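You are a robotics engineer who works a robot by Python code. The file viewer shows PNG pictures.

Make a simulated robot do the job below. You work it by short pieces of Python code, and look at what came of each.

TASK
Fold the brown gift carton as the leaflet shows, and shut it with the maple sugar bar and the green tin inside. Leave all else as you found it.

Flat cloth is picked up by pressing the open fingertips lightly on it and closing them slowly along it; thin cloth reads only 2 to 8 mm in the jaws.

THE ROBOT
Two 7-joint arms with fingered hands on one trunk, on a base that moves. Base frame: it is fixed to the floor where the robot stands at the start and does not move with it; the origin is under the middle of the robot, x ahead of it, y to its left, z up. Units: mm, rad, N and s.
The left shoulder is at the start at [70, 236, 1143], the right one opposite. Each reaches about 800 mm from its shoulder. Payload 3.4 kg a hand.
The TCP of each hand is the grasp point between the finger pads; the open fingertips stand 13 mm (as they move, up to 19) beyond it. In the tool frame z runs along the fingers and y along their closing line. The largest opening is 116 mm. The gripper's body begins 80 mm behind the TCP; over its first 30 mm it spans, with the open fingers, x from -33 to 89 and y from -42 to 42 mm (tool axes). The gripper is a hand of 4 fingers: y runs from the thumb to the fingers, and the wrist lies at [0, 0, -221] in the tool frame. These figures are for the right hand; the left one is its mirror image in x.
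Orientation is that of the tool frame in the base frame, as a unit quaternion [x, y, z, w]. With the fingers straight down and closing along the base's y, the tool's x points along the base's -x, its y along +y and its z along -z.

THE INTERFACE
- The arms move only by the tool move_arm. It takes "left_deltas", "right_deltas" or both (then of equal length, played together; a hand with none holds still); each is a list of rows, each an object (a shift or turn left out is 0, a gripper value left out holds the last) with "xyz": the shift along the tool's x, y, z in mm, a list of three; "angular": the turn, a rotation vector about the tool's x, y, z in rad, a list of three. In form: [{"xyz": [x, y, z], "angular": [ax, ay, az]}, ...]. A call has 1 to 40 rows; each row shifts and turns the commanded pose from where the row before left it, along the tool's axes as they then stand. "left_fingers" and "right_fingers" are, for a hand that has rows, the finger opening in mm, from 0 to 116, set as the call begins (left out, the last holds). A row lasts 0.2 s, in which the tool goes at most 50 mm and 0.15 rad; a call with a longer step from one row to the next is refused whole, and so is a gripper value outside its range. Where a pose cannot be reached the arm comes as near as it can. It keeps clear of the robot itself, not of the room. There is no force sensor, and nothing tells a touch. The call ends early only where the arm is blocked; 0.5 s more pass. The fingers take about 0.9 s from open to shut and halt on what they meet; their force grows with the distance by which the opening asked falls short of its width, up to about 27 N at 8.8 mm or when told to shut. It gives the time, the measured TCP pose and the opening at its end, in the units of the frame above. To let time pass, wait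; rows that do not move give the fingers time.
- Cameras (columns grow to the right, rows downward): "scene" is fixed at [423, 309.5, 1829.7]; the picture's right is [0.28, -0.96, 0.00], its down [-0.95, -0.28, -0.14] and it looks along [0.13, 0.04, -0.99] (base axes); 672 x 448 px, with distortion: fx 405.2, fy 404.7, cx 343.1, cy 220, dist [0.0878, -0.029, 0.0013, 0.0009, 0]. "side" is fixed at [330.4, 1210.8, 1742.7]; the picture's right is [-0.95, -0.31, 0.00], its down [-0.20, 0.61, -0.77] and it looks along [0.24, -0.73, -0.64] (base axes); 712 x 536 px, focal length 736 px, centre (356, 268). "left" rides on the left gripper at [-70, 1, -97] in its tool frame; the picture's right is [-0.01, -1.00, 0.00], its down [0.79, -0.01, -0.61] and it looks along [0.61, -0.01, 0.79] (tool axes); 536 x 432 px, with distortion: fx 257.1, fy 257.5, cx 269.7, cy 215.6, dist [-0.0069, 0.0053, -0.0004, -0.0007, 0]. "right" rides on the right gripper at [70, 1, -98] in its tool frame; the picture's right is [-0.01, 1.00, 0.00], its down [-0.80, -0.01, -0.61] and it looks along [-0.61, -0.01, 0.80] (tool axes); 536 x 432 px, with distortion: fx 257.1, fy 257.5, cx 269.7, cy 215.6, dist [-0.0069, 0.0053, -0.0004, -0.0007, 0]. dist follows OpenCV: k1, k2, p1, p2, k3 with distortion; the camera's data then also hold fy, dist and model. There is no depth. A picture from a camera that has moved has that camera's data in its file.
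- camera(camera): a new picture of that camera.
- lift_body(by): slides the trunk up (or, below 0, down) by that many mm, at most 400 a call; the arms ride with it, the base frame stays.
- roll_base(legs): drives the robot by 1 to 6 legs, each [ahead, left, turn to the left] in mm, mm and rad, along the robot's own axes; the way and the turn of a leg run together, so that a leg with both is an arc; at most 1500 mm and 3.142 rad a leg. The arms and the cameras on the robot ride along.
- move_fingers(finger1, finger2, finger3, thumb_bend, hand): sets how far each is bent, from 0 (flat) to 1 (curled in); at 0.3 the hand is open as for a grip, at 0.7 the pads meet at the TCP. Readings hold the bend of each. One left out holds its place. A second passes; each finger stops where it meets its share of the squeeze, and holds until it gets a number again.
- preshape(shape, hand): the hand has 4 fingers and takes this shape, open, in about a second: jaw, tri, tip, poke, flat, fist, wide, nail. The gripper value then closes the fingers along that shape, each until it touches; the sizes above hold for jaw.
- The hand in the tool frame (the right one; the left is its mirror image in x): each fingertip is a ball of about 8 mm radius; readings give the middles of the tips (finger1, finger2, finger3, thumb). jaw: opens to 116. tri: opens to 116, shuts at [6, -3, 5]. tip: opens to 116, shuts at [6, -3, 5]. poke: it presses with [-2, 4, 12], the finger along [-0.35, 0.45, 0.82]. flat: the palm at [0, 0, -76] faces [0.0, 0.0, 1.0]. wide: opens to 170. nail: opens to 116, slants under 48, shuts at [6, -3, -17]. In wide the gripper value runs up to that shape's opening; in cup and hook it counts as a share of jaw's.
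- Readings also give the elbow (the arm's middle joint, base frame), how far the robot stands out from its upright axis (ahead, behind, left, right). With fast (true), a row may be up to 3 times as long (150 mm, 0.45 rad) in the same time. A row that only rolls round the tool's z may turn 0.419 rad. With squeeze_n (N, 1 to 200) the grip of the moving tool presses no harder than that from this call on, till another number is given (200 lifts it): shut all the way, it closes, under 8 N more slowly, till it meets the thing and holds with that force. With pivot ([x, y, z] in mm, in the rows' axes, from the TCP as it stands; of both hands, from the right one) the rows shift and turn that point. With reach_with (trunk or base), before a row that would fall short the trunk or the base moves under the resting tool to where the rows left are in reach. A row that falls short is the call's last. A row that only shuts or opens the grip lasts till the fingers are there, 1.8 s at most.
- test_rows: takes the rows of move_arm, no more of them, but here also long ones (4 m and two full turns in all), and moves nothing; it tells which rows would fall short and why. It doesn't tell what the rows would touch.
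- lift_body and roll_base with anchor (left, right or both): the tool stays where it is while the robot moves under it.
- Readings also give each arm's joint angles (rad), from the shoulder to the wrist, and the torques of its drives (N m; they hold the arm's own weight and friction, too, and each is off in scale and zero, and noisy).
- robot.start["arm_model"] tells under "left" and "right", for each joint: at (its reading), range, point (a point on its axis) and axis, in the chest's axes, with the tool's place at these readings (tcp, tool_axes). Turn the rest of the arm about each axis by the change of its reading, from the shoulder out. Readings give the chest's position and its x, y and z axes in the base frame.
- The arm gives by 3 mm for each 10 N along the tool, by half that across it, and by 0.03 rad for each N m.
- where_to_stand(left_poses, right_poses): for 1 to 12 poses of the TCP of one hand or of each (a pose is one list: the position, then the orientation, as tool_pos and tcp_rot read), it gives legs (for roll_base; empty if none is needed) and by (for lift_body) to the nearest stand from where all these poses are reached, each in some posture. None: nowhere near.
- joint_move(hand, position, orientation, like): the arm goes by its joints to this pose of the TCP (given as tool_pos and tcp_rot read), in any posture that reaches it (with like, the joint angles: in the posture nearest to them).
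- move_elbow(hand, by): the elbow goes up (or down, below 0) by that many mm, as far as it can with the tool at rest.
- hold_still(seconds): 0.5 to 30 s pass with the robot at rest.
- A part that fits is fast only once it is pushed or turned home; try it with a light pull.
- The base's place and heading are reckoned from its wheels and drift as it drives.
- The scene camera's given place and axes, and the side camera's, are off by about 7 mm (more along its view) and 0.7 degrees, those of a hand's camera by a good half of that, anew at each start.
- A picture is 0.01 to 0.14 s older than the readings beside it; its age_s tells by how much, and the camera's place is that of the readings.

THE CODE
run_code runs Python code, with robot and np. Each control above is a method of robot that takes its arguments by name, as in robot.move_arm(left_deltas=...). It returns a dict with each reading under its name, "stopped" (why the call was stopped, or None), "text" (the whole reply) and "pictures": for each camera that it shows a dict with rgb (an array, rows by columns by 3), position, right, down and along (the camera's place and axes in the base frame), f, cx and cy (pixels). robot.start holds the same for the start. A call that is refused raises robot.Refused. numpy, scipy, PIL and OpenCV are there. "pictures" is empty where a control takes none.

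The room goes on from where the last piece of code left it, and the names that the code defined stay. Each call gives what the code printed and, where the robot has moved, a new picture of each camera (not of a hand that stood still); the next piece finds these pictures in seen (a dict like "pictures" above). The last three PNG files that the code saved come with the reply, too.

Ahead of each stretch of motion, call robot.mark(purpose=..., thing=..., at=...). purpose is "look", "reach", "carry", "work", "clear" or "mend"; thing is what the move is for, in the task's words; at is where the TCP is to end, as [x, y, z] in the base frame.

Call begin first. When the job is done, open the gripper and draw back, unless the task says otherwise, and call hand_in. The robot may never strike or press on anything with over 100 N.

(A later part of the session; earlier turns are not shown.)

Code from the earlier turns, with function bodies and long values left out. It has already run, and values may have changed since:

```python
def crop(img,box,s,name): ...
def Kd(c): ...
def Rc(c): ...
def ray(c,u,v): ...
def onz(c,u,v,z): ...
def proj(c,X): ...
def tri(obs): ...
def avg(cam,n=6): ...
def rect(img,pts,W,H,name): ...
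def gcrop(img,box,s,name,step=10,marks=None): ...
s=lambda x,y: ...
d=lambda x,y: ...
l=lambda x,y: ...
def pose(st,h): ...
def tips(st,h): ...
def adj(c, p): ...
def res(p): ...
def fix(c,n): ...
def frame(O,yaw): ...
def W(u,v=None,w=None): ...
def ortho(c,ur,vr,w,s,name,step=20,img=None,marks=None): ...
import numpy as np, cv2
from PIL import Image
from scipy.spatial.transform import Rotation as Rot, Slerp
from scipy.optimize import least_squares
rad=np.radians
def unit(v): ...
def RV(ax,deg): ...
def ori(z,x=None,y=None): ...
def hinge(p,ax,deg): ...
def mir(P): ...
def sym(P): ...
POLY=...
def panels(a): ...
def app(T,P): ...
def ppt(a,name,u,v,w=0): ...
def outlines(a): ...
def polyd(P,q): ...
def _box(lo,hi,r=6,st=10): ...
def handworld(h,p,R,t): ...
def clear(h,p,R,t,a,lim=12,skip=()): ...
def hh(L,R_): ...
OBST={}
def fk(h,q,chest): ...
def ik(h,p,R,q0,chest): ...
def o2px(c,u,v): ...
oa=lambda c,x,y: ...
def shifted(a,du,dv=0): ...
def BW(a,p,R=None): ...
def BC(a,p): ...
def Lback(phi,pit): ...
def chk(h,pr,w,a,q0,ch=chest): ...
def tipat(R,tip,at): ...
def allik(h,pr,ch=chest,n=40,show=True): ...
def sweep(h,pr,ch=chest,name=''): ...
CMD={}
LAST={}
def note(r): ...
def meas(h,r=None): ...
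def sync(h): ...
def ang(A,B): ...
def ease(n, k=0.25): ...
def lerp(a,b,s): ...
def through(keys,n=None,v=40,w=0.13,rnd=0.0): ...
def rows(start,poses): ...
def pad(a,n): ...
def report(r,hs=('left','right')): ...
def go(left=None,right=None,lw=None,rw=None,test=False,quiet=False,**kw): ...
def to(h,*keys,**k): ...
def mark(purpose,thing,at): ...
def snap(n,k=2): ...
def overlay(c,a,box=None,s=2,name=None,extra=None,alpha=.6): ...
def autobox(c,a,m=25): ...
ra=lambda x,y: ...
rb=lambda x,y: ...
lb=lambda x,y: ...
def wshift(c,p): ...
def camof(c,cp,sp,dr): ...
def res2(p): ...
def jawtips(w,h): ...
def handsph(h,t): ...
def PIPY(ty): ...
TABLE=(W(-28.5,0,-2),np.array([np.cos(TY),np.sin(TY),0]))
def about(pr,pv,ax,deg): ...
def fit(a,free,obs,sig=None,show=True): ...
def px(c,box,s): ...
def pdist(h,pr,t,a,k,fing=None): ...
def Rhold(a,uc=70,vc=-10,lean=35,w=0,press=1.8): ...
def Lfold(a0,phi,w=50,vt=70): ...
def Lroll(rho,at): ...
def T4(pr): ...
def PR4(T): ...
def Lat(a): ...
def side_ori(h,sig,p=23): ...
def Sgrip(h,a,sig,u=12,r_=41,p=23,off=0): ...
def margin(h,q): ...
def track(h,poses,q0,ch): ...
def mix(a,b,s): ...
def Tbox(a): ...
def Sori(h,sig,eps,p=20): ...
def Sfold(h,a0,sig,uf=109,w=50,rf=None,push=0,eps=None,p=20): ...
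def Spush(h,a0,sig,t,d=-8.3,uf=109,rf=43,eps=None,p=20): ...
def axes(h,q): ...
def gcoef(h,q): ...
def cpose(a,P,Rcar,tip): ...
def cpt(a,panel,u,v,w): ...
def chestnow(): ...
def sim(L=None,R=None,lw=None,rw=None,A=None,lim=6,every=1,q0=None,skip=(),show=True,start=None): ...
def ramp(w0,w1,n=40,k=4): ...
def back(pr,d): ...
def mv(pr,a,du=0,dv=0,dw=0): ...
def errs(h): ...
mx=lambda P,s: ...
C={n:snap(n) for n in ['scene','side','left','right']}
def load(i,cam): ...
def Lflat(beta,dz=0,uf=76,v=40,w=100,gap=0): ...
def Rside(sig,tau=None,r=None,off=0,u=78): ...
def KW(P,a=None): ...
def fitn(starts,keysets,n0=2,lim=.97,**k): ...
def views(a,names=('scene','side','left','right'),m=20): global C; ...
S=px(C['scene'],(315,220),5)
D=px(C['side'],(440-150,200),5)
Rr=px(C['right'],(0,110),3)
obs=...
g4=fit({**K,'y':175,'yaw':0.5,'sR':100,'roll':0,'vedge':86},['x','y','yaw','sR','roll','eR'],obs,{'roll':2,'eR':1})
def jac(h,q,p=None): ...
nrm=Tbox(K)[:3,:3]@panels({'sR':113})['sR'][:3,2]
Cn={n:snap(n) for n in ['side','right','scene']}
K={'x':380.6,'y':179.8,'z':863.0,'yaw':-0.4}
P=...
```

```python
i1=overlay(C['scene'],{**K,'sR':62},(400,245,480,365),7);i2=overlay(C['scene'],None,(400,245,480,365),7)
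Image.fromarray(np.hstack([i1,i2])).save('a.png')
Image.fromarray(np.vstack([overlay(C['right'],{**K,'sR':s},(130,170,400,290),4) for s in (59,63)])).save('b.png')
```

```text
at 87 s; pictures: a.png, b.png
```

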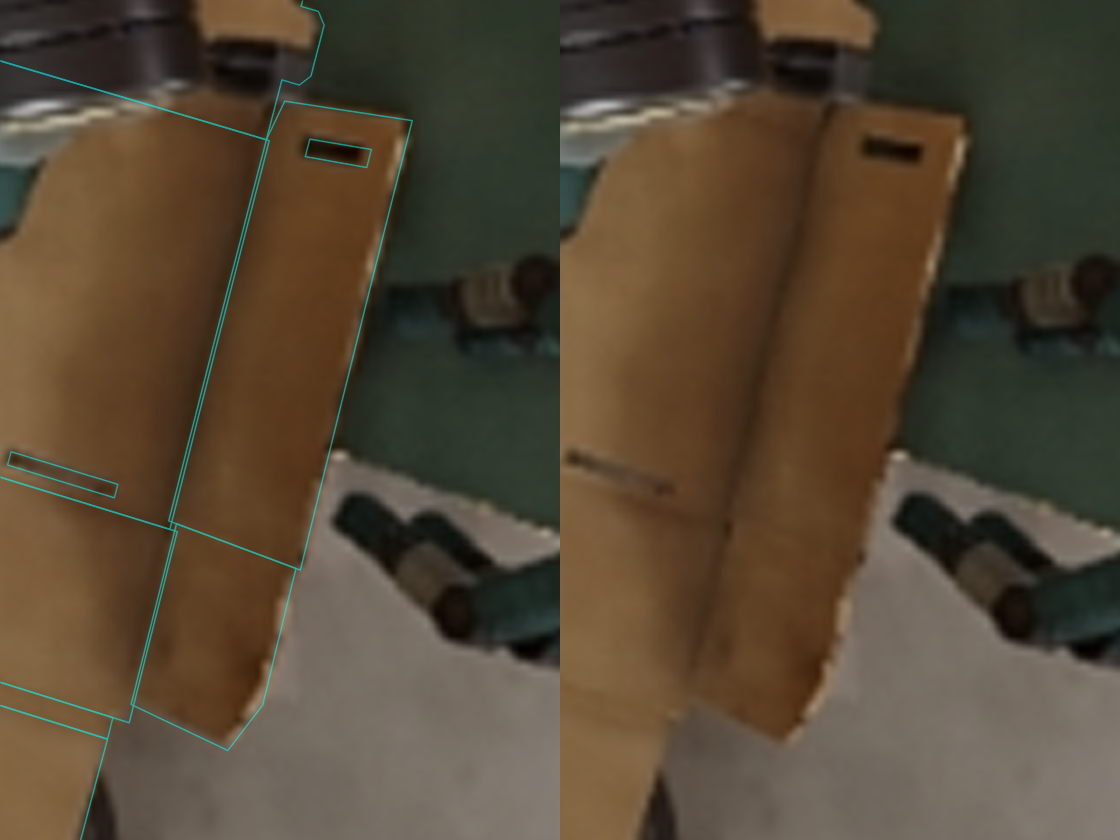

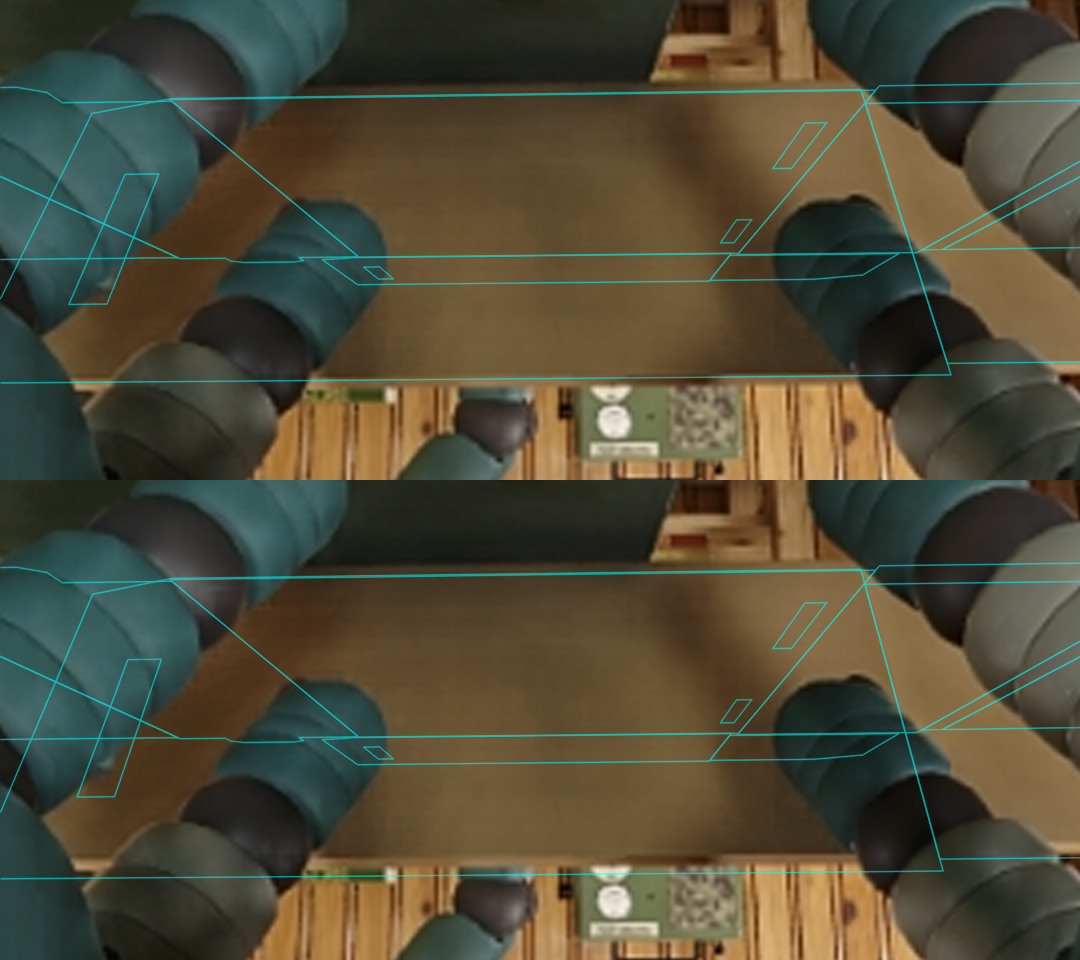

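```python
def Rcomb(h,lean=0,pitch=0,yaw=0):
    # closing line along u; lean: tail outward; pitch: tail toward the robot; yaw: front pair inward
    s=-1 if h=='right' else 1;t=rad(lean)
    R0=ori([0,-s*np.sin(t),-np.cos(t)],y=[s,0,0])
    return RV([0,0,1],s*yaw)@RV([0,-1,0],pitch)@R0
print(Rcomb('right',38).round(2),(Tbox(K)[:3,:3].T@CMD['right'][1]).round(2))
ar={**K,'back':0,'sR':62}
def Rear(e,off=0,s=None,r=None):
    a={**ar,'eR':e}
    s=s or np.interp(e,[0,60,110],[36,42,42]);r=r or np.interp(e,[0,110],[52,50])
    R=Rcomb('right',np.interp(e,[0,40,110],[27,18,6]),np.interp(e,[0,40,110],[4,13,12]),np.interp(e,[0,40,110],[6,28,36]))
    return cpose(K,cpt(a,'eR',.5-s,-86-r,-11-off),R,[-19,33,5])
es=[0,10,20,30,45,60,75,90,100,110]
q=sim(None,[Rear(0,5)]+[Rear(e) for e in es],None,50,[ar]+[{**ar,'eR':e} for e in es],lim=9)
for e in es:
    print(e,[BC(K,t).round().tolist() for t in app(T4(Rear(e)) if False else np.vstack([np.c_[Rear(e)[1],Rear(e)[0]],[0,0,0,1]]),jawtips(50,'right'))])
```

```text
[[ 0.  -1.   0. ]
 [-0.8  0.   0.6]
 [-0.6  0.  -0.8]] [[ 0.  -1.  -0. ]
 [-0.8  0.   0.6]
 [-0.6  0.  -0.8]]
 0 R q[1.8 1.2 -2.0 2.5 -1.6 0.9 1.3] ['eR:f2d 5.5(out)']
 1 R q[1.8 1.2 -2.0 2.5 -1.6 0.9 1.3] ['sR:f3d 4.8(out)', 'eR:f2d 0.5(out)']
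 2 R q[1.8 1.1 -2.0 2.5 -1.7 0.9 1.6] ERR5 ['sR:f3t 2.6(out)', 'eR:f2d 0.3(out)']
 3 R q[1.8 1.1 -1.9 2.5 -1.8 1.0 1.8] ERR14 ['sR:f3t 1.1(out)', 'eR:f2d 0.3(out)']
 4 R q[1.8 0.9 -1.8 2.5 -1.8 1.2 2.0] ERR19 ['sR:f3t 2.3(out)', 'eR:f2d 0.5(out)']
 5 R q[1.7 0.8 -1.7 2.5 -1.9 1.4 2.2] ERR15 ['sR:f3t 5.7(in)', 'eR:f2t 1.0(out)']
 6 R q[1.7 0.8 -1.7 2.5 -1.9 1.4 2.3] ['sR:f3t 8.7(in)', 'eR:f2t 1.0(out)']
 7 R q[1.7 0.7 -1.7 2.5 -1.8 1.5 2.3] ['eR:f2t 1.0(out)']
 8 R q[1.7 0.7 -1.7 2.4 -1.8 1.5 2.3] ['eR:f2t 1.0(out)']
 9 R q[1.7 0.6 -1.7 2.3 -1.7 1.5 2.3] ['eR:f2t 1.0(out)']
10 R q[1.7 0.6 -1.7 2.3 -1.7 1.5 2.3] ['eR:f2t 1.0(out)']
0 [[-38.0, -153.0, 23.0], [-35.0, -119.0, 40.0], [30.0, -126.0, 45.0], [28.0, -160.0, 28.0]]
10 [[-43.0, -148.0, 27.0], [-38.0, -113.0, 43.0], [27.0, -126.0, 50.0], [21.0, -161.0, 35.0]]
20 [[-47.0, -141.0, 32.0], [-39.0, -107.0, 46.0], [24.0, -126.0, 56.0], [16.0, -160.0, 42.0]]
30 [[-50.0, -134.0, 37.0], [-38.0, -101.0, 50.0], [22.0, -125.0, 62.0], [10.0, -159.0, 49.0]]
45 [[-50.0, -124.0, 43.0], [-35.0, -91.0, 54.0], [21.0, -122.0, 69.0], [6.0, -155.0, 58.0]]
60 [[-46.0, -115.0, 49.0], [-29.0, -82.0, 59.0], [26.0, -115.0, 73.0], [10.0, -147.0, 64.0]]
75 [[-38.0, -109.0, 54.0], [-20.0, -76.0, 62.0], [35.0, -110.0, 76.0], [16.0, -143.0, 68.0]]
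90 [[-29.0, -104.0, 57.0], [-9.0, -73.0, 63.0], [44.0, -108.0, 77.0], [24.0, -140.0, 71.0]]
100 [[-23.0, -103.0, 59.0], [-2.0, -72.0, 64.0], [51.0, -108.0, 77.0], [30.0, -140.0, 72.0]]
110 [[-16.0, -103.0, 59.0], [5.0, -72.0, 63.0], [58.0, -110.0, 77.0], [36.0, -141.0, 73.0]]
at 87 s; pictures: none, as the robot has not moved
```

```python
def T44(pr): T=np.eye(4);T[:3,:3]=pr[1];T[:3,3]=pr[0];return T
def ctips(pr,w,h,a=None): return [BC(a or K,t).round().tolist() for t in app(T44(pr),jawtips(w,h) if np.isscalar(w) else w)]
def Rear(e,off=0,s=None,r=None):
    a={**ar,'eR':e}
    s=s or np.interp(e,[0,60,110],[36,42,42]);r=r or np.interp(e,[0,110],[53,50])
    R=Rcomb('right',np.interp(e,[0,40,110],[16,3,0]),np.interp(e,[0,40,110],[3,12,11]),np.interp(e,[0,40,110],[8,30,36]))
    return cpose(K,cpt(a,'eR',.5-s,-86-r,-11-off),R,[-19,33,5])
q=sim(None,[Rear(0,7)]+[Rear(e) for e in es],None,50,[ar]+[{**ar,'eR':e} for e in es],lim=9)
P=to('right',Rear(0,8),*[Rear(e) for e in es[1:]],v=22,w=.09,rnd=.3)
t=go(right=P,test=True)
sim(None,P[:8],None,50,ar,lim=9)
```

```text
0 R q[1.9 1.0 -2.0 2.4 -1.6 1.1 1.5] ['eR:f2d 5.3(out)']
 1 R q[1.9 1.0 -2.0 2.4 -1.6 1.1 1.5] ['sR:f3d 6.2(out)', 'eR:f2d -1.5(out)']
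 2 R q[1.9 0.9 -2.0 2.5 -1.7 1.1 1.8] ['sR:f3d 4.9(out)', 'eR:f2d -1.9(out)']
 3 R q[2.0 0.8 -2.0 2.5 -1.7 1.2 2.0] ['sR:f3t 3.7(out)', 'eR:f2d -2.4(out)']
 4 R q[2.0 0.7 -2.0 2.5 -1.6 1.3 2.2] ['sR:f3t 4.2(out)', 'eR:f2d -2.3(out)']
 5 R q[2.0 0.6 -1.9 2.4 -1.6 1.3 2.3] ['sR:f3t 6.2(out)', 'eR:f2d -1.4(out)']
 6 R q[2.0 0.5 -1.9 2.4 -1.5 1.4 2.3] ['sR:f3t 8.0(in)', 'eR:f2d 0.1(out)']
 7 R q[2.0 0.5 -1.9 2.3 -1.5 1.4 2.3] ['eR:f2t 1.0(out)']
 8 R q[2.0 0.5 -1.9 2.2 -1.5 1.4 2.3] ['eR:f2t 1.0(out)']
 9 R q[2.0 0.5 -1.9 2.2 -1.5 1.4 2.3] ['eR:f2t 1.0(out)']
10 R q[2.0 0.5 -1.9 2.2 -1.5 1.4 2.3] ['eR:f2t 1.0(out)']
15 rows: every row is in reach
right fingertips at the last pose, as now bent (base frame): [[362.0, 77.0, 928.0], [384.0, 107.0, 928.0], [437.0, 68.0, 940.0], [414.0, 38.0, 941.0]]
 0 R q[1.8 1.2 -2.0 2.2 -1.2 0.8 0.8] ['TABLE:f4t 8.9']
 1 R q[1.8 1.2 -2.0 2.2 -1.3 0.8 0.9] []
 2 R q[1.8 1.2 -2.1 2.3 -1.4 0.8 1.0] []
 3 R q[1.9 1.1 -2.1 2.3 -1.5 0.9 1.2] []
 4 R q[1.9 1.1 -2.1 2.4 -1.6 1.0 1.4] ['eR:f2d 8.1(out)']
 5 R q[2.0 1.0 -2.1 2.4 -1.6 1.0 1.5] ['eR:f2d 5.5(out)']
 6 R q[2.0 1.0 -2.0 2.5 -1.6 1.1 1.7] ['sR:f3d 7.1(out)', 'eR:f2d -5.0(out)']
 7 R q[2.0 0.9 -2.0 2.5 -1.7 1.1 1.9] ['sR:f3t 4.2(out)', 'eR:f2t -9.0(out)']
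at 87 s; pictures: scene, side
```

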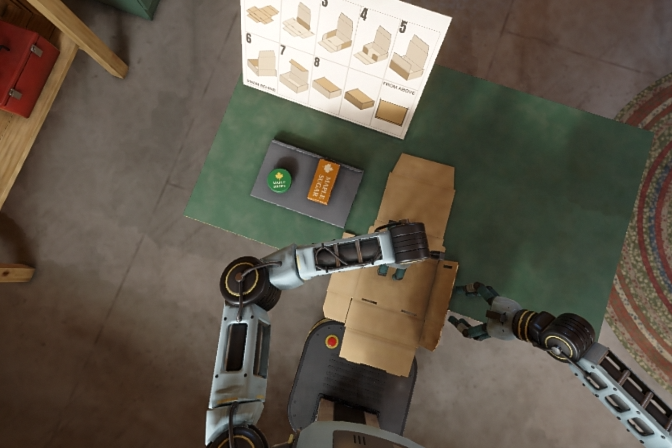

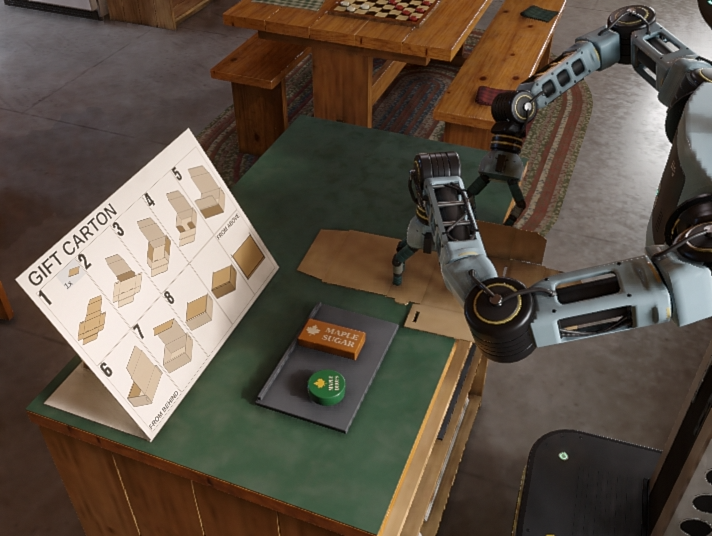

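```python
rr_=lambda e:np.interp(e,[0,40,110],[53,51,46])
P=to('right',Rear(0,8),*[Rear(e,r=rr_(e)) for e in (10,20,30,45,60,75,90,98,105)],v=20,w=.085,rnd=.3)
mark('work','carton right ear',P[-1][0])
r=go(right=P)
views({**ar,'eR':105})
```

```text
t 91.1 stopped None
left [511.5 206.7 875.5] err (array([-1.32, -0.93,  6.  ]), array([0.15, 0.49, 0.05])) w 98.4 q [1.175, 0.398, -1.229, 1.613, 1.215, -1.759, 1.183] tq [7.66, -0.31, 1.33, 2.01, 0.41, -0.16, 0.1] 
   tips [[-19.1, 56.5, 4.9], [19.7, 56.5, 4.6], [19.0, -52.6, 6.0], [-17.7, -57.1, 5.2]] bend [0.37, 0.37, 0.39, 0.36] elbow [359.3, 465.2, 1050.4]
right [396.7  73.5 938. ] err (array([ 0.6 , -2.77,  3.63]), array([-0.03,  0.06,  0.11])) w 50.4 q [2.049, 0.475, -1.941, 2.208, -1.454, 1.339, 2.274] tq [11.08, -0.65, 6.98, -2.93, -0.69, -1.22, 0.13] 
   tips [[18.9, 33.4, 3.8], [-18.8, 32.7, 4.9], [-18.7, -34.0, 4.8], [18.5, -32.9, 4.2]] bend [0.53, 0.53, 0.52, 0.52] elbow [344.3, -188.0, 1250.8]
scene (302, 132, 478, 397) 2.943
side (276, 192, 603, 370) 2.385
at 91 s; pictures: scene, right, side, a.png, b.png
```

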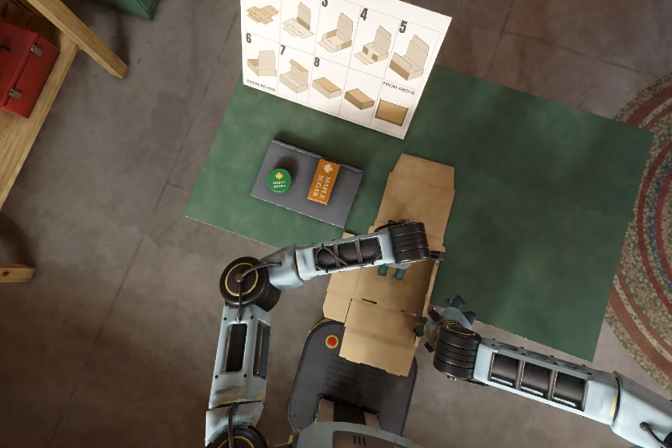

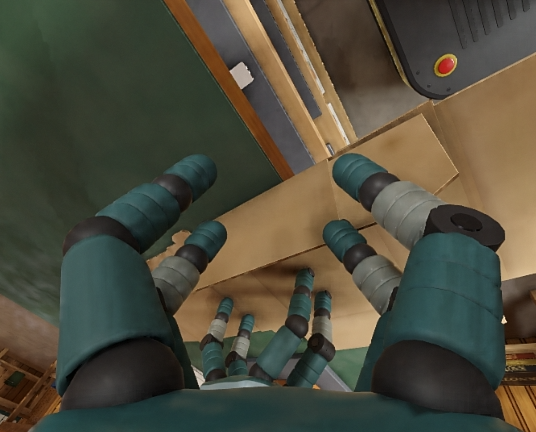

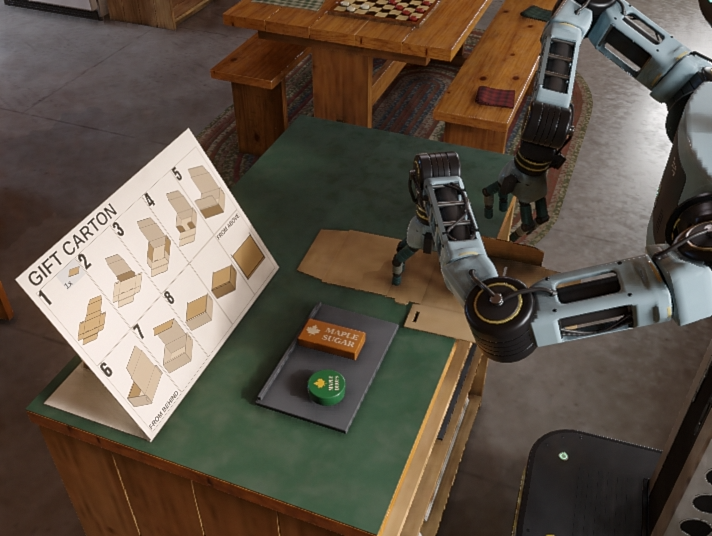

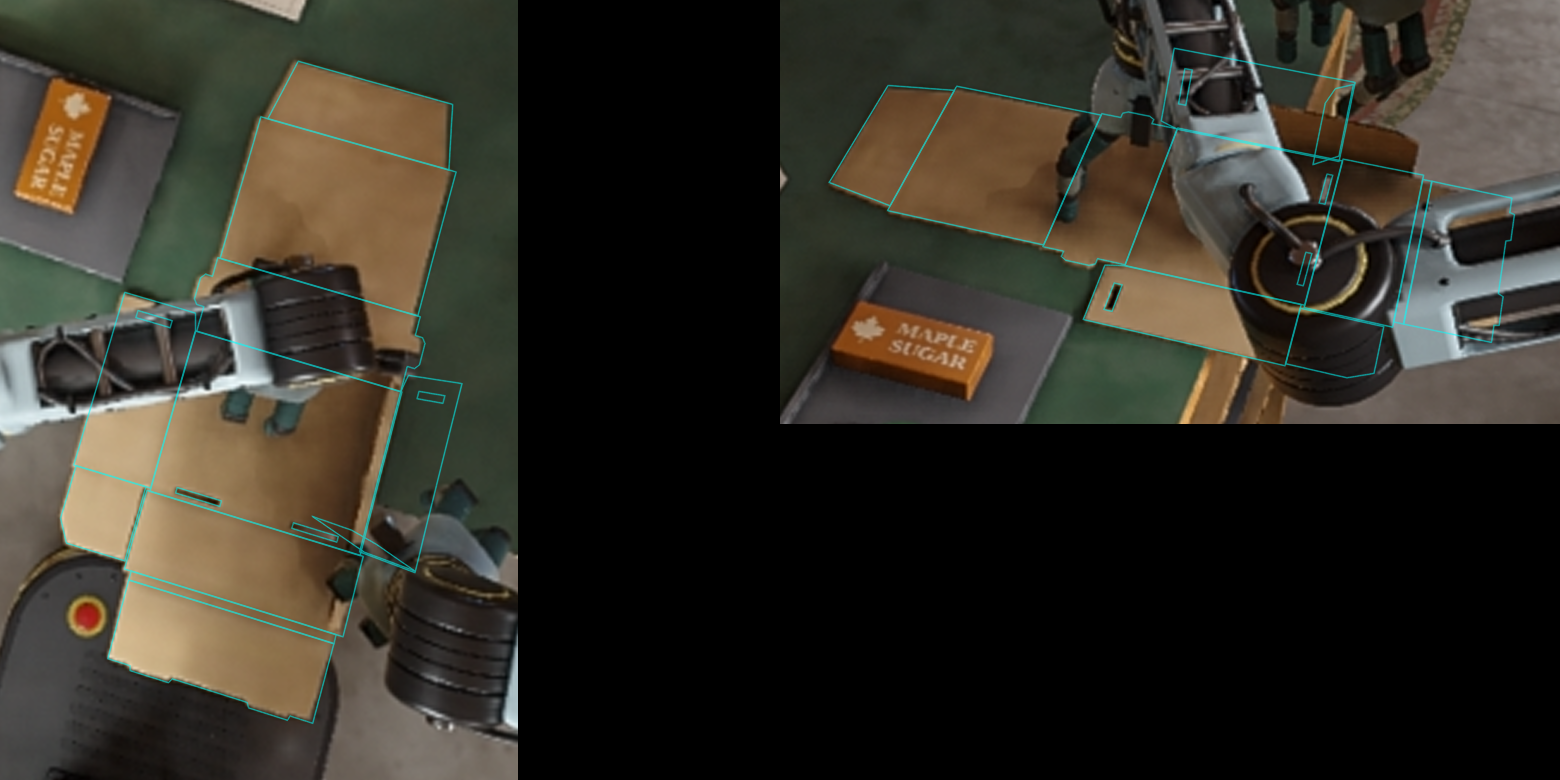

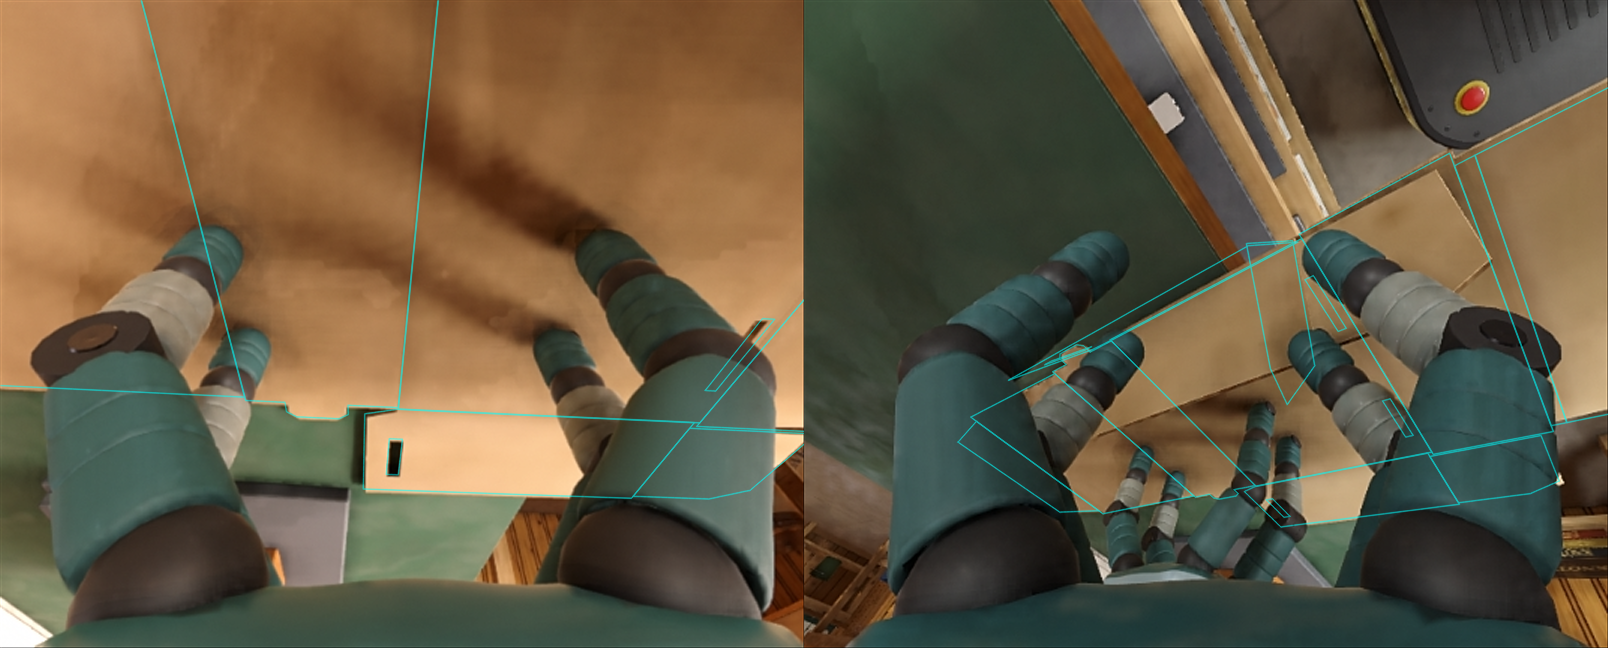

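```python
g5={**K,'back':0,'sR':110,'eR':0}
Image.fromarray(np.vstack([overlay(C['right'],None,(140,90,500,320),3.5),overlay(C['right'],g5,(140,90,500,320),3.5)])).save('a.png')
Image.fromarray(np.hstack([overlay(C['side'],g5,(470,200,570,290),8),overlay(C['side'],None,(470,200,570,290),8)])).save('b.png')
print([BC(K,t).round(1) for t in tips(LAST,'right')])
```

```text
[array([ -20.2, -103. ,   64.8]), array([  2.4, -72.8,  64. ]), array([  55.6, -110.8,   76.9]), array([  33.1, -140.4,   77.1])]
at 91 s; pictures: a.png, b.png
```

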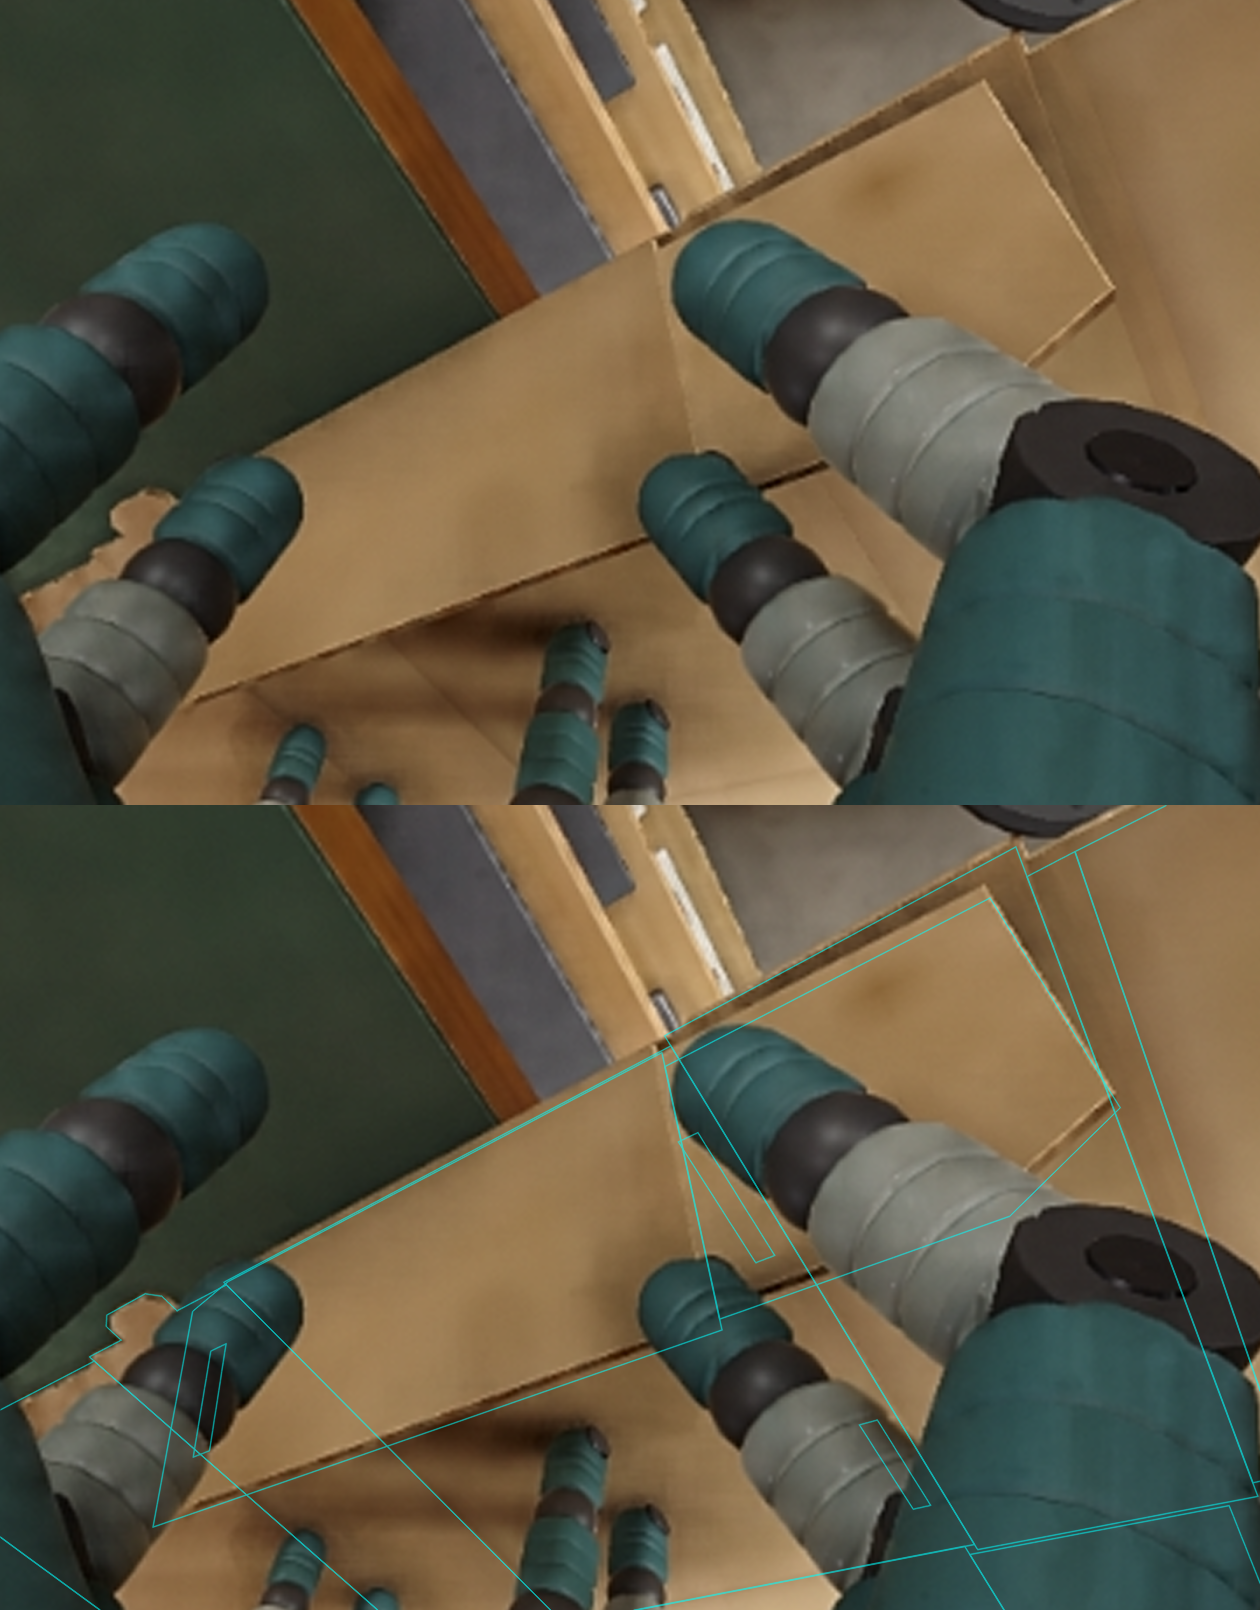

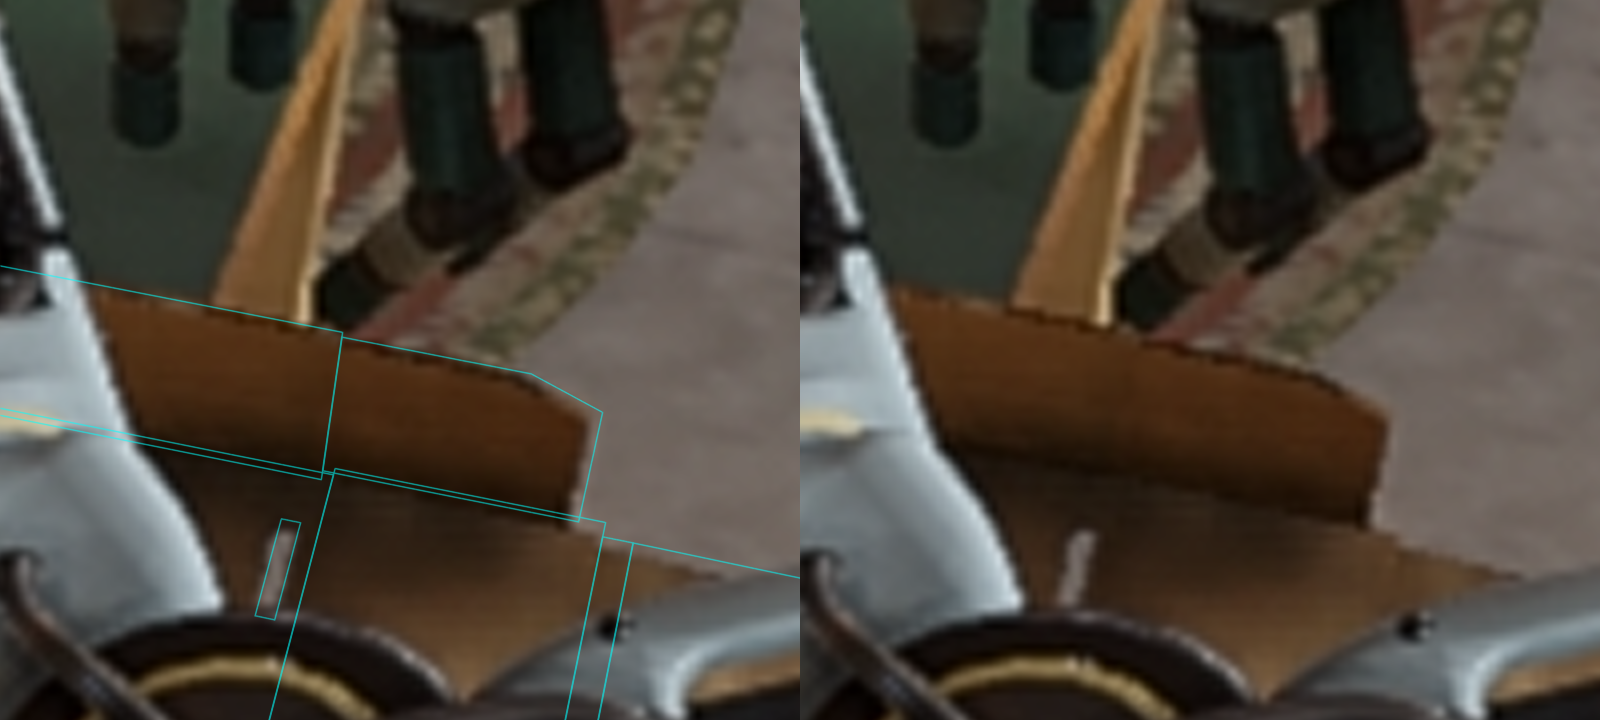

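```python
def sige(e): return 62+np.interp(e,[0,25,50,80,110],[0,10,11,5,0])
def Rear2(e,off=0,s=48,r=24,sig=None,lean=None,ex=None):
    a={**ar,'eR':e,'sR':sig or sige(e)};T=panels(a)['eR'][:3,:3]
    n=T[:,2];up=-T[:,1];sd=-T[:,0]   # inner normal, up the wall, toward the ear's tip
    lean=np.interp(e,[0,110],[9,10]) if lean is None else lean
    ex=np.interp(e,[0,30,110],[7,5,-8]) if ex is None else ex
    z=-up*np.cos(rad(lean))+n*np.sin(rad(lean));y=sd*np.cos(rad(ex))+n*np.sin(rad(ex))
    return cpose(K,cpt(a,'eR',.5-s,-86-r,-11-off),ori(z,y=y),[-19,33,5]),a
es=[0,10,20,30,45,60,75,90,100,110]
ch0=chestnow().copy();LAST['chest position']=list(ch0+[0,0,130])
q0={h:np.array(LAST[h+'_joint angles']) for h in CMD}
q0['right']=np.array([1.7,1.1,-1.9,2.1,-1.1,.8,.9])
q=sim(None,[Rear2(e)[0] for e in es],None,50,[Rear2(e)[1] for e in es],lim=9,q0=q0)
LAST['chest position']=list(ch0)
for e in (0,45,90,110): print(e,ctips(Rear2(e)[0],50,'right'))
print(LAST['trunk travel left (down, up)'])
```

```text
0 R q[1.3 1.0 -2.1 2.1 -1.7 0.4 1.0] ['sR:f3t 8.8(out)', 'eR:f2t 1.0(out)']
 1 R q[1.3 1.0 -2.1 2.2 -2.0 0.5 1.5] ['eR:f2t 1.0(out)']
 2 R q[1.2 1.0 -2.0 2.2 -2.1 0.7 1.8] ['eR:f2t 1.0(out)']
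 3 R q[1.2 1.0 -1.9 2.3 -2.2 0.8 2.1] ['eR:f2t 1.0(out)']
 4 R q[1.1 0.9 -1.9 2.3 -2.3 0.9 2.4] ['front:f1t 8.8(in)', 'eR:f2t 1.0(out)']
 5 R q[1.1 0.9 -1.8 2.3 -2.4 0.9 2.6] ['eR:f2t 1.0(out)']
 6 R q[0.8 0.9 -1.5 2.3 -2.4 1.0 2.8] ['eR:f2t 1.0(out)']
 7 R q[0.4 0.8 -1.1 2.3 -2.5 1.2 2.8] ['eR:f2t 1.0(out)']
 8 R q[0.1 0.7 -0.9 2.3 -2.5 1.3 2.8] ['sR:f3t 8.8(out)', 'eR:f2t 1.0(out)']
 9 R q[-0.0 0.6 -0.7 2.3 -2.6 1.4 2.8] ['sR:f3t 8.4(out)', 'eR:f2t 1.0(out)']
0 [[-52.0, -136.0, -7.0], [-47.0, -106.0, 15.0], [18.0, -112.0, 11.0], [13.0, -143.0, -12.0]]
45 [[-68.0, -90.0, 16.0], [-41.0, -67.0, 30.0], [4.0, -114.0, 15.0], [-24.0, -136.0, 2.0]]
90 [[-47.0, -53.0, 34.0], [-10.0, -52.0, 41.0], [-4.0, -113.0, 14.0], [-42.0, -113.0, 7.0]]
110 [[-29.0, -44.0, 41.0], [8.0, -54.0, 43.0], [-6.0, -112.0, 14.0], [-43.0, -102.0, 12.0]]
[-650.0, 290.0]
at 91 s; pictures: none, as the robot has not moved
```

```python
src6='''
def alld(h,p,R,t,a,skip=()):
    S,N=handworld(h,p,R,t);T=panels(a);B=Tbox(a);D={}
    for k,P in POLY.items():
        if k in skip: continue
        q=app(np.linalg.inv(B@T[k]),S[:,:3]);D[k]=np.hypot(polyd(P,q[:,:2]),q[:,2]+1.5)-1.5-S[:,3]
    e=(S[:,:3]-TABLE[0])@TABLE[1];dz=S[:,2]-TABLE[0][2]
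    D['TABLE']=np.where((e>0)&(dz<0),np.maximum(-e,dz),np.hypot(np.minimum(e,0),np.maximum(dz,0)))-S[:,3]
    for nm,(c,Rb,hs) in OBST.items(): D[nm]=np.linalg.norm(np.maximum(np.abs((S[:,:3]-c)@Rb)-hs,0),axis=1)-S[:,3]-8
    return D,S,N
def optR(h,fi,P,R0,a,w,touch,margin=8,wr=.12,other=None,extra=None,Rinit=None):
    """orientation near R0 (carton axes) with finger fi's tip at carton point P; touch: {finger index: panels it may touch}"""
    tp=(jawtips(w,h) if np.isscalar(w) else np.array(w))[fi]
    def f(x):
        R=Rot.from_rotvec(x).as_matrix()@R0;pr=cpose(a,P,R,tp);D,S,N=alld(h,*pr,w,a);out=[np.degrees(x)*wr]
        for k,d in D.items():
            m=np.full(len(d),float(margin))
            for i,ks in touch.items():
                if k in ks: m[21*i:21*i+21]=np.minimum(margin,np.r_[np.linspace(-3,0,7),np.linspace(0,5,7),np.full(7,5.)])
            out.append(np.maximum(0,m-d)*.5)
        if other is not None:
            d=(np.linalg.norm(S[:,None,:3]-other[None,:,:3],axis=2)-other[:,3][None]).min(1)-S[:,3];out.append(np.maximum(0,15-d)*.3)
        if extra: out.append(extra(R,pr))
        return np.concatenate(out)
    x0=np.zeros(3) if Rinit is None else Rot.from_matrix(Rinit@R0.T).as_rotvec()
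    s=least_squares(f,x0,diff_step=None,max_nfev=40);R=Rot.from_rotvec(s.x).as_matrix()@R0
    return cpose(a,P,R,tp),R
'''
open('lib6.py','w').write(src6);exec(src6)
KE=[];AE=[];Rprev=None
for e in es:
    a={**ar,'eR':e,'sR':sige(e)};P=cpt(a,'eR',.5-47,-86-np.interp(e,[0,110],[26,24]),-11)
    R0=Rcomb('right',np.interp(e,[0,45,110],[28,24,18]),np.interp(e,[0,45,110],[0,-4,-8]),np.interp(e,[0,45,110],[8,45,68]))
    pr,Rprev=optR('right',1,P,R0,a,50,{1:('eR',)},Rinit=Rprev);KE.append(pr);AE.append(a)
    print(e,np.degrees(Rot.from_matrix(Rprev@R0.T).as_rotvec()).round(),ctips(pr,50,'right'))
LAST['chest position']=list(ch0+[0,0,130])
q=sim(None,KE,None,50,AE,lim=8,q0=q0)
LAST['chest position']=list(ch0)
```

```text
0 [ 6. -1.  0.] [[-51.0, -138.0, -4.0], [-46.0, -107.0, 17.0], [19.0, -116.0, 17.0], [15.0, -147.0, -4.0]]
10 [ 2. -1.  0.] [[-57.0, -130.0, 3.0], [-48.0, -98.0, 22.0], [16.0, -116.0, 21.0], [7.0, -148.0, 2.0]]
20 [-0.  0.  0.] [[-62.0, -119.0, 9.0], [-47.0, -88.0, 25.0], [13.0, -116.0, 23.0], [-2.0, -147.0, 7.0]]
30 [-0.  0.  0.] [[-64.0, -108.0, 12.0], [-45.0, -80.0, 28.0], [10.0, -115.0, 25.0], [-9.0, -144.0, 8.0]]
45 [-0.  0.  0.] [[-65.0, -92.0, 16.0], [-40.0, -68.0, 31.0], [7.0, -115.0, 26.0], [-19.0, -139.0, 11.0]]
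60 [ 2.  2. -5.] [[-61.0, -79.0, 20.0], [-32.0, -60.0, 34.0], [6.0, -114.0, 25.0], [-24.0, -132.0, 11.0]]
75 [  8.   4. -11.] [[-55.0, -67.0, 24.0], [-21.0, -56.0, 38.0], [4.0, -114.0, 21.0], [-29.0, -125.0, 8.0]]
90 [ 13.   7. -14.] [[-45.0, -58.0, 29.0], [-10.0, -53.0, 41.0], [6.0, -113.0, 16.0], [-30.0, -117.0, 5.0]]
100 [ 16.   7. -14.] [[-38.0, -56.0, 32.0], [-1.0, -54.0, 42.0], [11.0, -112.0, 14.0], [-26.0, -115.0, 4.0]]
110 [ 16.   6. -10.] [[-29.0, -58.0, 32.0], [7.0, -55.0, 43.0], [19.0, -114.0, 14.0], [-18.0, -116.0, 4.0]]
 0 R q[1.2 1.1 -2.0 2.2 -2.0 0.5 1.3] ['eR:f2t 1.0(out)']
 1 R q[1.2 1.1 -1.9 2.3 -2.3 0.7 1.7] ['eR:f2t 1.0(out)']
 2 R q[1.1 1.0 -1.9 2.3 -2.4 0.8 1.9] ['eR:f2t 1.0(out)']
 3 R q[1.1 1.0 -1.8 2.3 -2.5 0.9 2.2] ['eR:f2t 1.0(out)']
 4 R q[1.0 0.9 -1.8 2.4 -2.6 1.0 2.4] ['front:f1t 8.0(in)', 'eR:f2t 1.0(out)']
 5 R q[1.0 0.9 -1.7 2.3 -2.6 1.1 2.6] ['eR:f2t 1.0(out)']
 6 R q[0.8 0.9 -1.6 2.3 -2.6 1.1 2.8] ['eR:f2t 1.0(out)']
 7 R q[0.6 0.9 -1.3 2.3 -2.5 1.1 2.8] ['eR:f2t 1.0(out)']
 8 R q[0.5 0.9 -1.3 2.3 -2.5 1.0 2.8] ['sR:f3t 7.9(out)', 'eR:f2t 1.0(out)']
 9 R q[0.5 0.9 -1.2 2.3 -2.4 1.0 2.7] ['eR:f2t 1.0(out)']
at 91 s; pictures: none, as the robot has not moved
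```

```python
KE=[];AE=[];Rprev=None
for e in es:
    a={**ar,'eR':e,'sR':sige(e)};P=cpt(a,'eR',.5-47,-86-np.interp(e,[0,110],[26,27]),-11)
    R0=Rcomb('right',np.interp(e,[0,45,110],[32,20,4]),np.interp(e,[0,45,110],[3,18,30]),np.interp(e,[0,45,110],[8,40,46]))
    pr,Rprev=optR('right',1,P,R0,a,50,{1:('eR',)},Rinit=Rprev);KE.append(pr);AE.append(a)
    print(e,np.degrees(Rot.from_matrix(Rprev@R0.T).as_rotvec()).round(),ctips(pr,50,'right'))
LAST['chest position']=list(ch0+[0,0,130])
q=sim(None,KE,None,50,AE,lim=8,q0=q0)
LAST['chest position']=list(ch0)
```

```text
0 [ 3.  0. -1.] [[-51.0, -138.0, -4.0], [-46.0, -107.0, 17.0], [19.0, -117.0, 20.0], [15.0, -148.0, -2.0]]
10 [ 1.  1. -3.] [[-56.0, -130.0, 3.0], [-48.0, -98.0, 22.0], [15.0, -118.0, 28.0], [6.0, -150.0, 9.0]]
20 [ 2.  2. -4.] [[-60.0, -120.0, 9.0], [-47.0, -89.0, 26.0], [11.0, -118.0, 35.0], [-2.0, -149.0, 17.0]]
30 [ 4.  1. -6.] [[-63.0, -109.0, 12.0], [-45.0, -80.0, 29.0], [8.0, -118.0, 40.0], [-10.0, -147.0, 23.0]]
45 [  8.   1. -11.] [[-65.0, -93.0, 16.0], [-40.0, -69.0, 32.0], [-0.0, -120.0, 46.0], [-25.0, -144.0, 30.0]]
60 [ 14.  -1. -22.] [[-62.0, -77.0, 20.0], [-32.0, -61.0, 36.0], [-6.0, -120.0, 47.0], [-36.0, -137.0, 31.0]]
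75 [-2. -3. -2.] [[-45.0, -85.0, 32.0], [-21.0, -56.0, 40.0], [20.0, -98.0, 70.0], [-3.0, -127.0, 62.0]]
90 [-3. -1. -1.] [[-34.0, -83.0, 39.0], [-9.0, -54.0, 43.0], [32.0, -95.0, 75.0], [7.0, -123.0, 71.0]]
100 [0. 0. 0.] [[-26.0, -83.0, 41.0], [-1.0, -55.0, 44.0], [40.0, -96.0, 76.0], [15.0, -124.0, 72.0]]
110 [-0. -0.  0.] [[-19.0, -84.0, 43.0], [7.0, -57.0, 45.0], [47.0, -98.0, 78.0], [21.0, -125.0, 76.0]]
 0 R q[1.1 1.1 -1.9 2.2 -2.2 0.5 1.4] ['eR:f2t 1.0(out)']
 1 R q[1.0 1.1 -1.8 2.3 -2.5 0.7 1.8] ['eR:f2t 1.0(out)']
 2 R q[0.8 1.0 -1.6 2.4 -2.7 1.0 2.0] ['eR:f2t 1.0(out)']
 3 R q[1.2 0.9 -2.0 2.4 -2.8 1.1 2.5] ['eR:f2t 1.0(out)']
 4 R q[1.2 0.7 -2.0 2.4 -2.8 1.4 2.8] ['eR:f2t 1.0(out)']
 5 R q[0.9 0.6 -1.8 2.4 -2.8 1.7 2.9] ['eR:f2t 1.0(out)']
 6 R q[1.2 0.3 -1.9 2.2 -2.5 1.8 2.7] ['sR:f3t 7.8(in)', 'eR:f2t 1.0(out)']
 7 R q[1.3 0.3 -2.0 2.1 -2.3 1.8 2.7] ['eR:f2t 1.0(out)']
 8 R q[1.3 0.3 -1.9 2.1 -2.3 1.7 2.7] ['eR:f2t 1.0(out)']
 9 R q[1.4 0.2 -1.9 2.0 -2.2 1.8 2.7] ['eR:f2t 1.0(out)']
at 91 s; pictures: none, as the robot has not moved
```

```python
mark('reach','carton right ear',CMD['right'][0])
r=note(robot.lift_body(by=130,anchor='both'));report(r);print(r['chest position'],r['text'][:300])
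KE=[];AE=[];Rprev=None
for e in es:
    a={**ar,'eR':e,'sR':sige(e)};P=cpt(a,'eR',.5-47,-86-np.interp(e,[0,110],[26,24]),-11)
    R0=Rcomb('right',np.interp(e,[0,45,110],[28,24,18]),np.interp(e,[0,45,110],[0,-4,-10]),np.interp(e,[0,45,110],[8,45,62]))
    pr,Rprev=optR('right',1,P,R0,a,50,{1:('eR',)},Rinit=Rprev,margin=7);KE.append(pr);AE.append(a)
print(ctips(KE[-1],50,'right'))
```

```text
t 93.7 stopped None
left [511.7 206.7 874.9] err (array([-1.12, -0.93,  5.4 ]), array([ 0.08,  0.08, -0.04])) w 98.2 q [1.0, 0.36, -1.361, 1.44, 1.047, -1.494, 1.107] tq [6.56, -1.03, 1.82, 1.99, 0.32, 0.41, 0.11] 
   tips [[-19.1, 56.5, 4.9], [19.7, 56.5, 4.6], [19.2, -54.1, 5.0], [-17.7, -57.1, 5.2]] bend [0.37, 0.37, 0.38, 0.36] elbow [340.1, 452.3, 1132.3]
right [395.9  76.  935.8] err (array([-0.2 , -0.27,  1.43]), array([-0.08,  0.16,  0.1 ])) w 50.9 q [1.803, 0.337, -2.182, 2.114, -1.806, 1.145, 2.431] tq [10.9, -0.92, 7.36, -0.16, -0.5, -1.05, 0.14] 
   tips [[18.9, 33.4, 3.8], [-18.8, 32.7, 4.9], [-18.7, -34.0, 4.8], [18.5, -32.9, 4.2]] bend [0.53, 0.53, 0.52, 0.52] elbow [373.2, -156.9, 1319.1]
[42.2, 148.4, 1273.1] t: 93.7
left_tool_pos: [511.7, 206.7, 874.9]
left_tcp_rot: [0.685, 0.729, 0.0, -0.001]
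left_width: 98.2
left_shape: jaw
left_bend: [0.37, 0.37, 0.38, 0.36]
left_fingertips: [[-19.1, 56.5, 4.9], [19.7, 56.5, 4.6], [19.2, -54.1, 5.0], [-17.7, -57.1, 5.2]]
left_joint angles: [1.0, 0.36, -1.361, 1.44, 1
[[-29.0, -60.0, 33.0], [7.0, -55.0, 43.0], [23.0, -113.0, 15.0], [-13.0, -118.0, 5.0]]
at 94 s; pictures: scene, side
```

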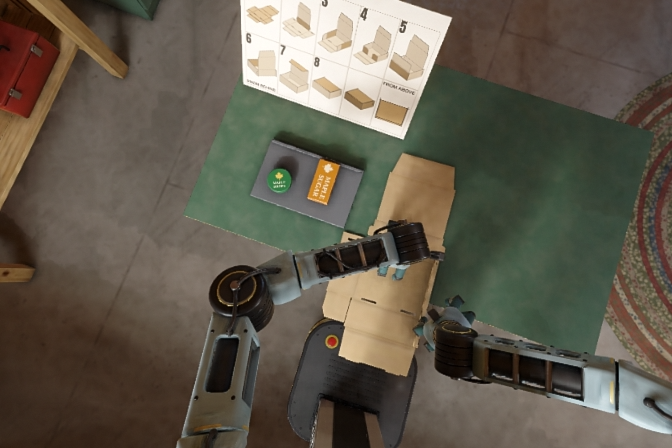

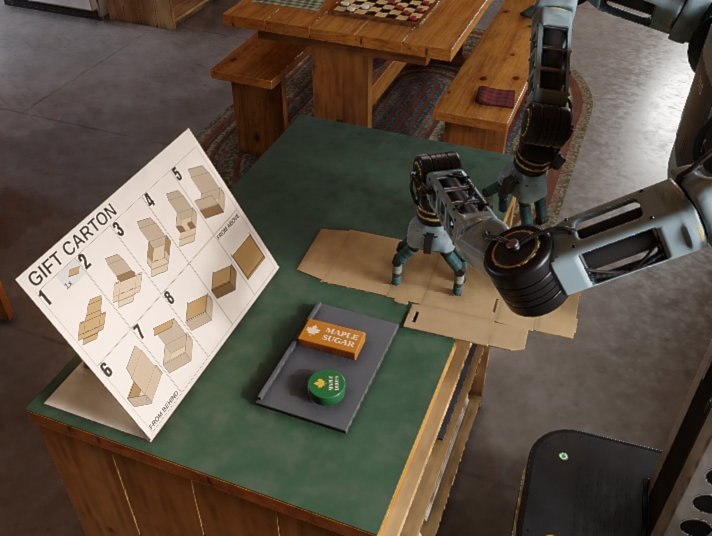

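```python
f2=np.array([-19,33,5.]);Rn=Tbox(K)[:3,:3].T@CMD['right'][1];R0e=Tbox(K)[:3,:3].T@KE[0][1]
def rl(A,B,s): return lerp((np.zeros(3),A),(np.zeros(3),B),s)[1]
Est=cpose(K,[-46,-114,14],R0e,f2)
out=[cpose(K,[-4,-103,62],rl(Rn,R0e,.25),f2),cpose(K,[-18,-131,45],rl(Rn,R0e,.65),f2),cpose(K,[-38,-123,22],rl(Rn,R0e,.95),f2),Est]
P0=to('right',*out,v=25,w=.11,rnd=.3)
sim(None,P0,None,50,ar,lim=8)
P1=through([Est]+KE[1:-1],v=18,w=.11,rnd=.3)
t=go(right=P0+P1+[KE[-1]],test=True)
```

```text
0 R q[1.8 0.4 -2.2 2.1 -1.8 1.1 2.4] ['eR:f1t 1.1(in)']
 1 R q[1.8 0.5 -2.2 2.2 -1.9 1.0 2.4] ['sR:f3t 7.9(in)', 'eR:f1t -2.2(out)']
 2 R q[1.8 0.6 -2.3 2.3 -2.0 0.9 2.3] ['sR:f2t 5.6(in)', 'eR:f2t 4.8(in)']
 3 R q[1.8 0.7 -2.3 2.3 -2.1 0.9 2.1] ['sR:f2t 1.1(in)', 'eR:f2t -5.3(in)']
 4 R q[1.7 0.8 -2.3 2.3 -2.1 0.8 2.0] ['sR:f2t 6.3(out)', 'eR:f2t -2.4(out)']
 5 R q[1.7 1.0 -2.3 2.3 -2.1 0.7 1.8] ['eR:f2d 7.3(out)']
 6 R q[1.6 1.0 -2.3 2.3 -2.1 0.6 1.7] []
 7 R q[1.6 1.0 -2.3 2.2 -2.0 0.5 1.5] ['TABLE:f4t 5.9']
 8 R q[1.5 1.0 -2.3 2.2 -2.0 0.4 1.4] ['TABLE:f4t 7.3']
 9 R q[1.5 1.0 -2.3 2.2 -2.0 0.4 1.4] []
26 rows: every row is in reach
right fingertips at the last pose, as now bent (base frame): [[351.0, 119.0, 898.0], [388.0, 124.0, 908.0], [404.0, 65.0, 879.0], [367.0, 61.0, 870.0]]
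at 94 s; pictures: scene, side
```

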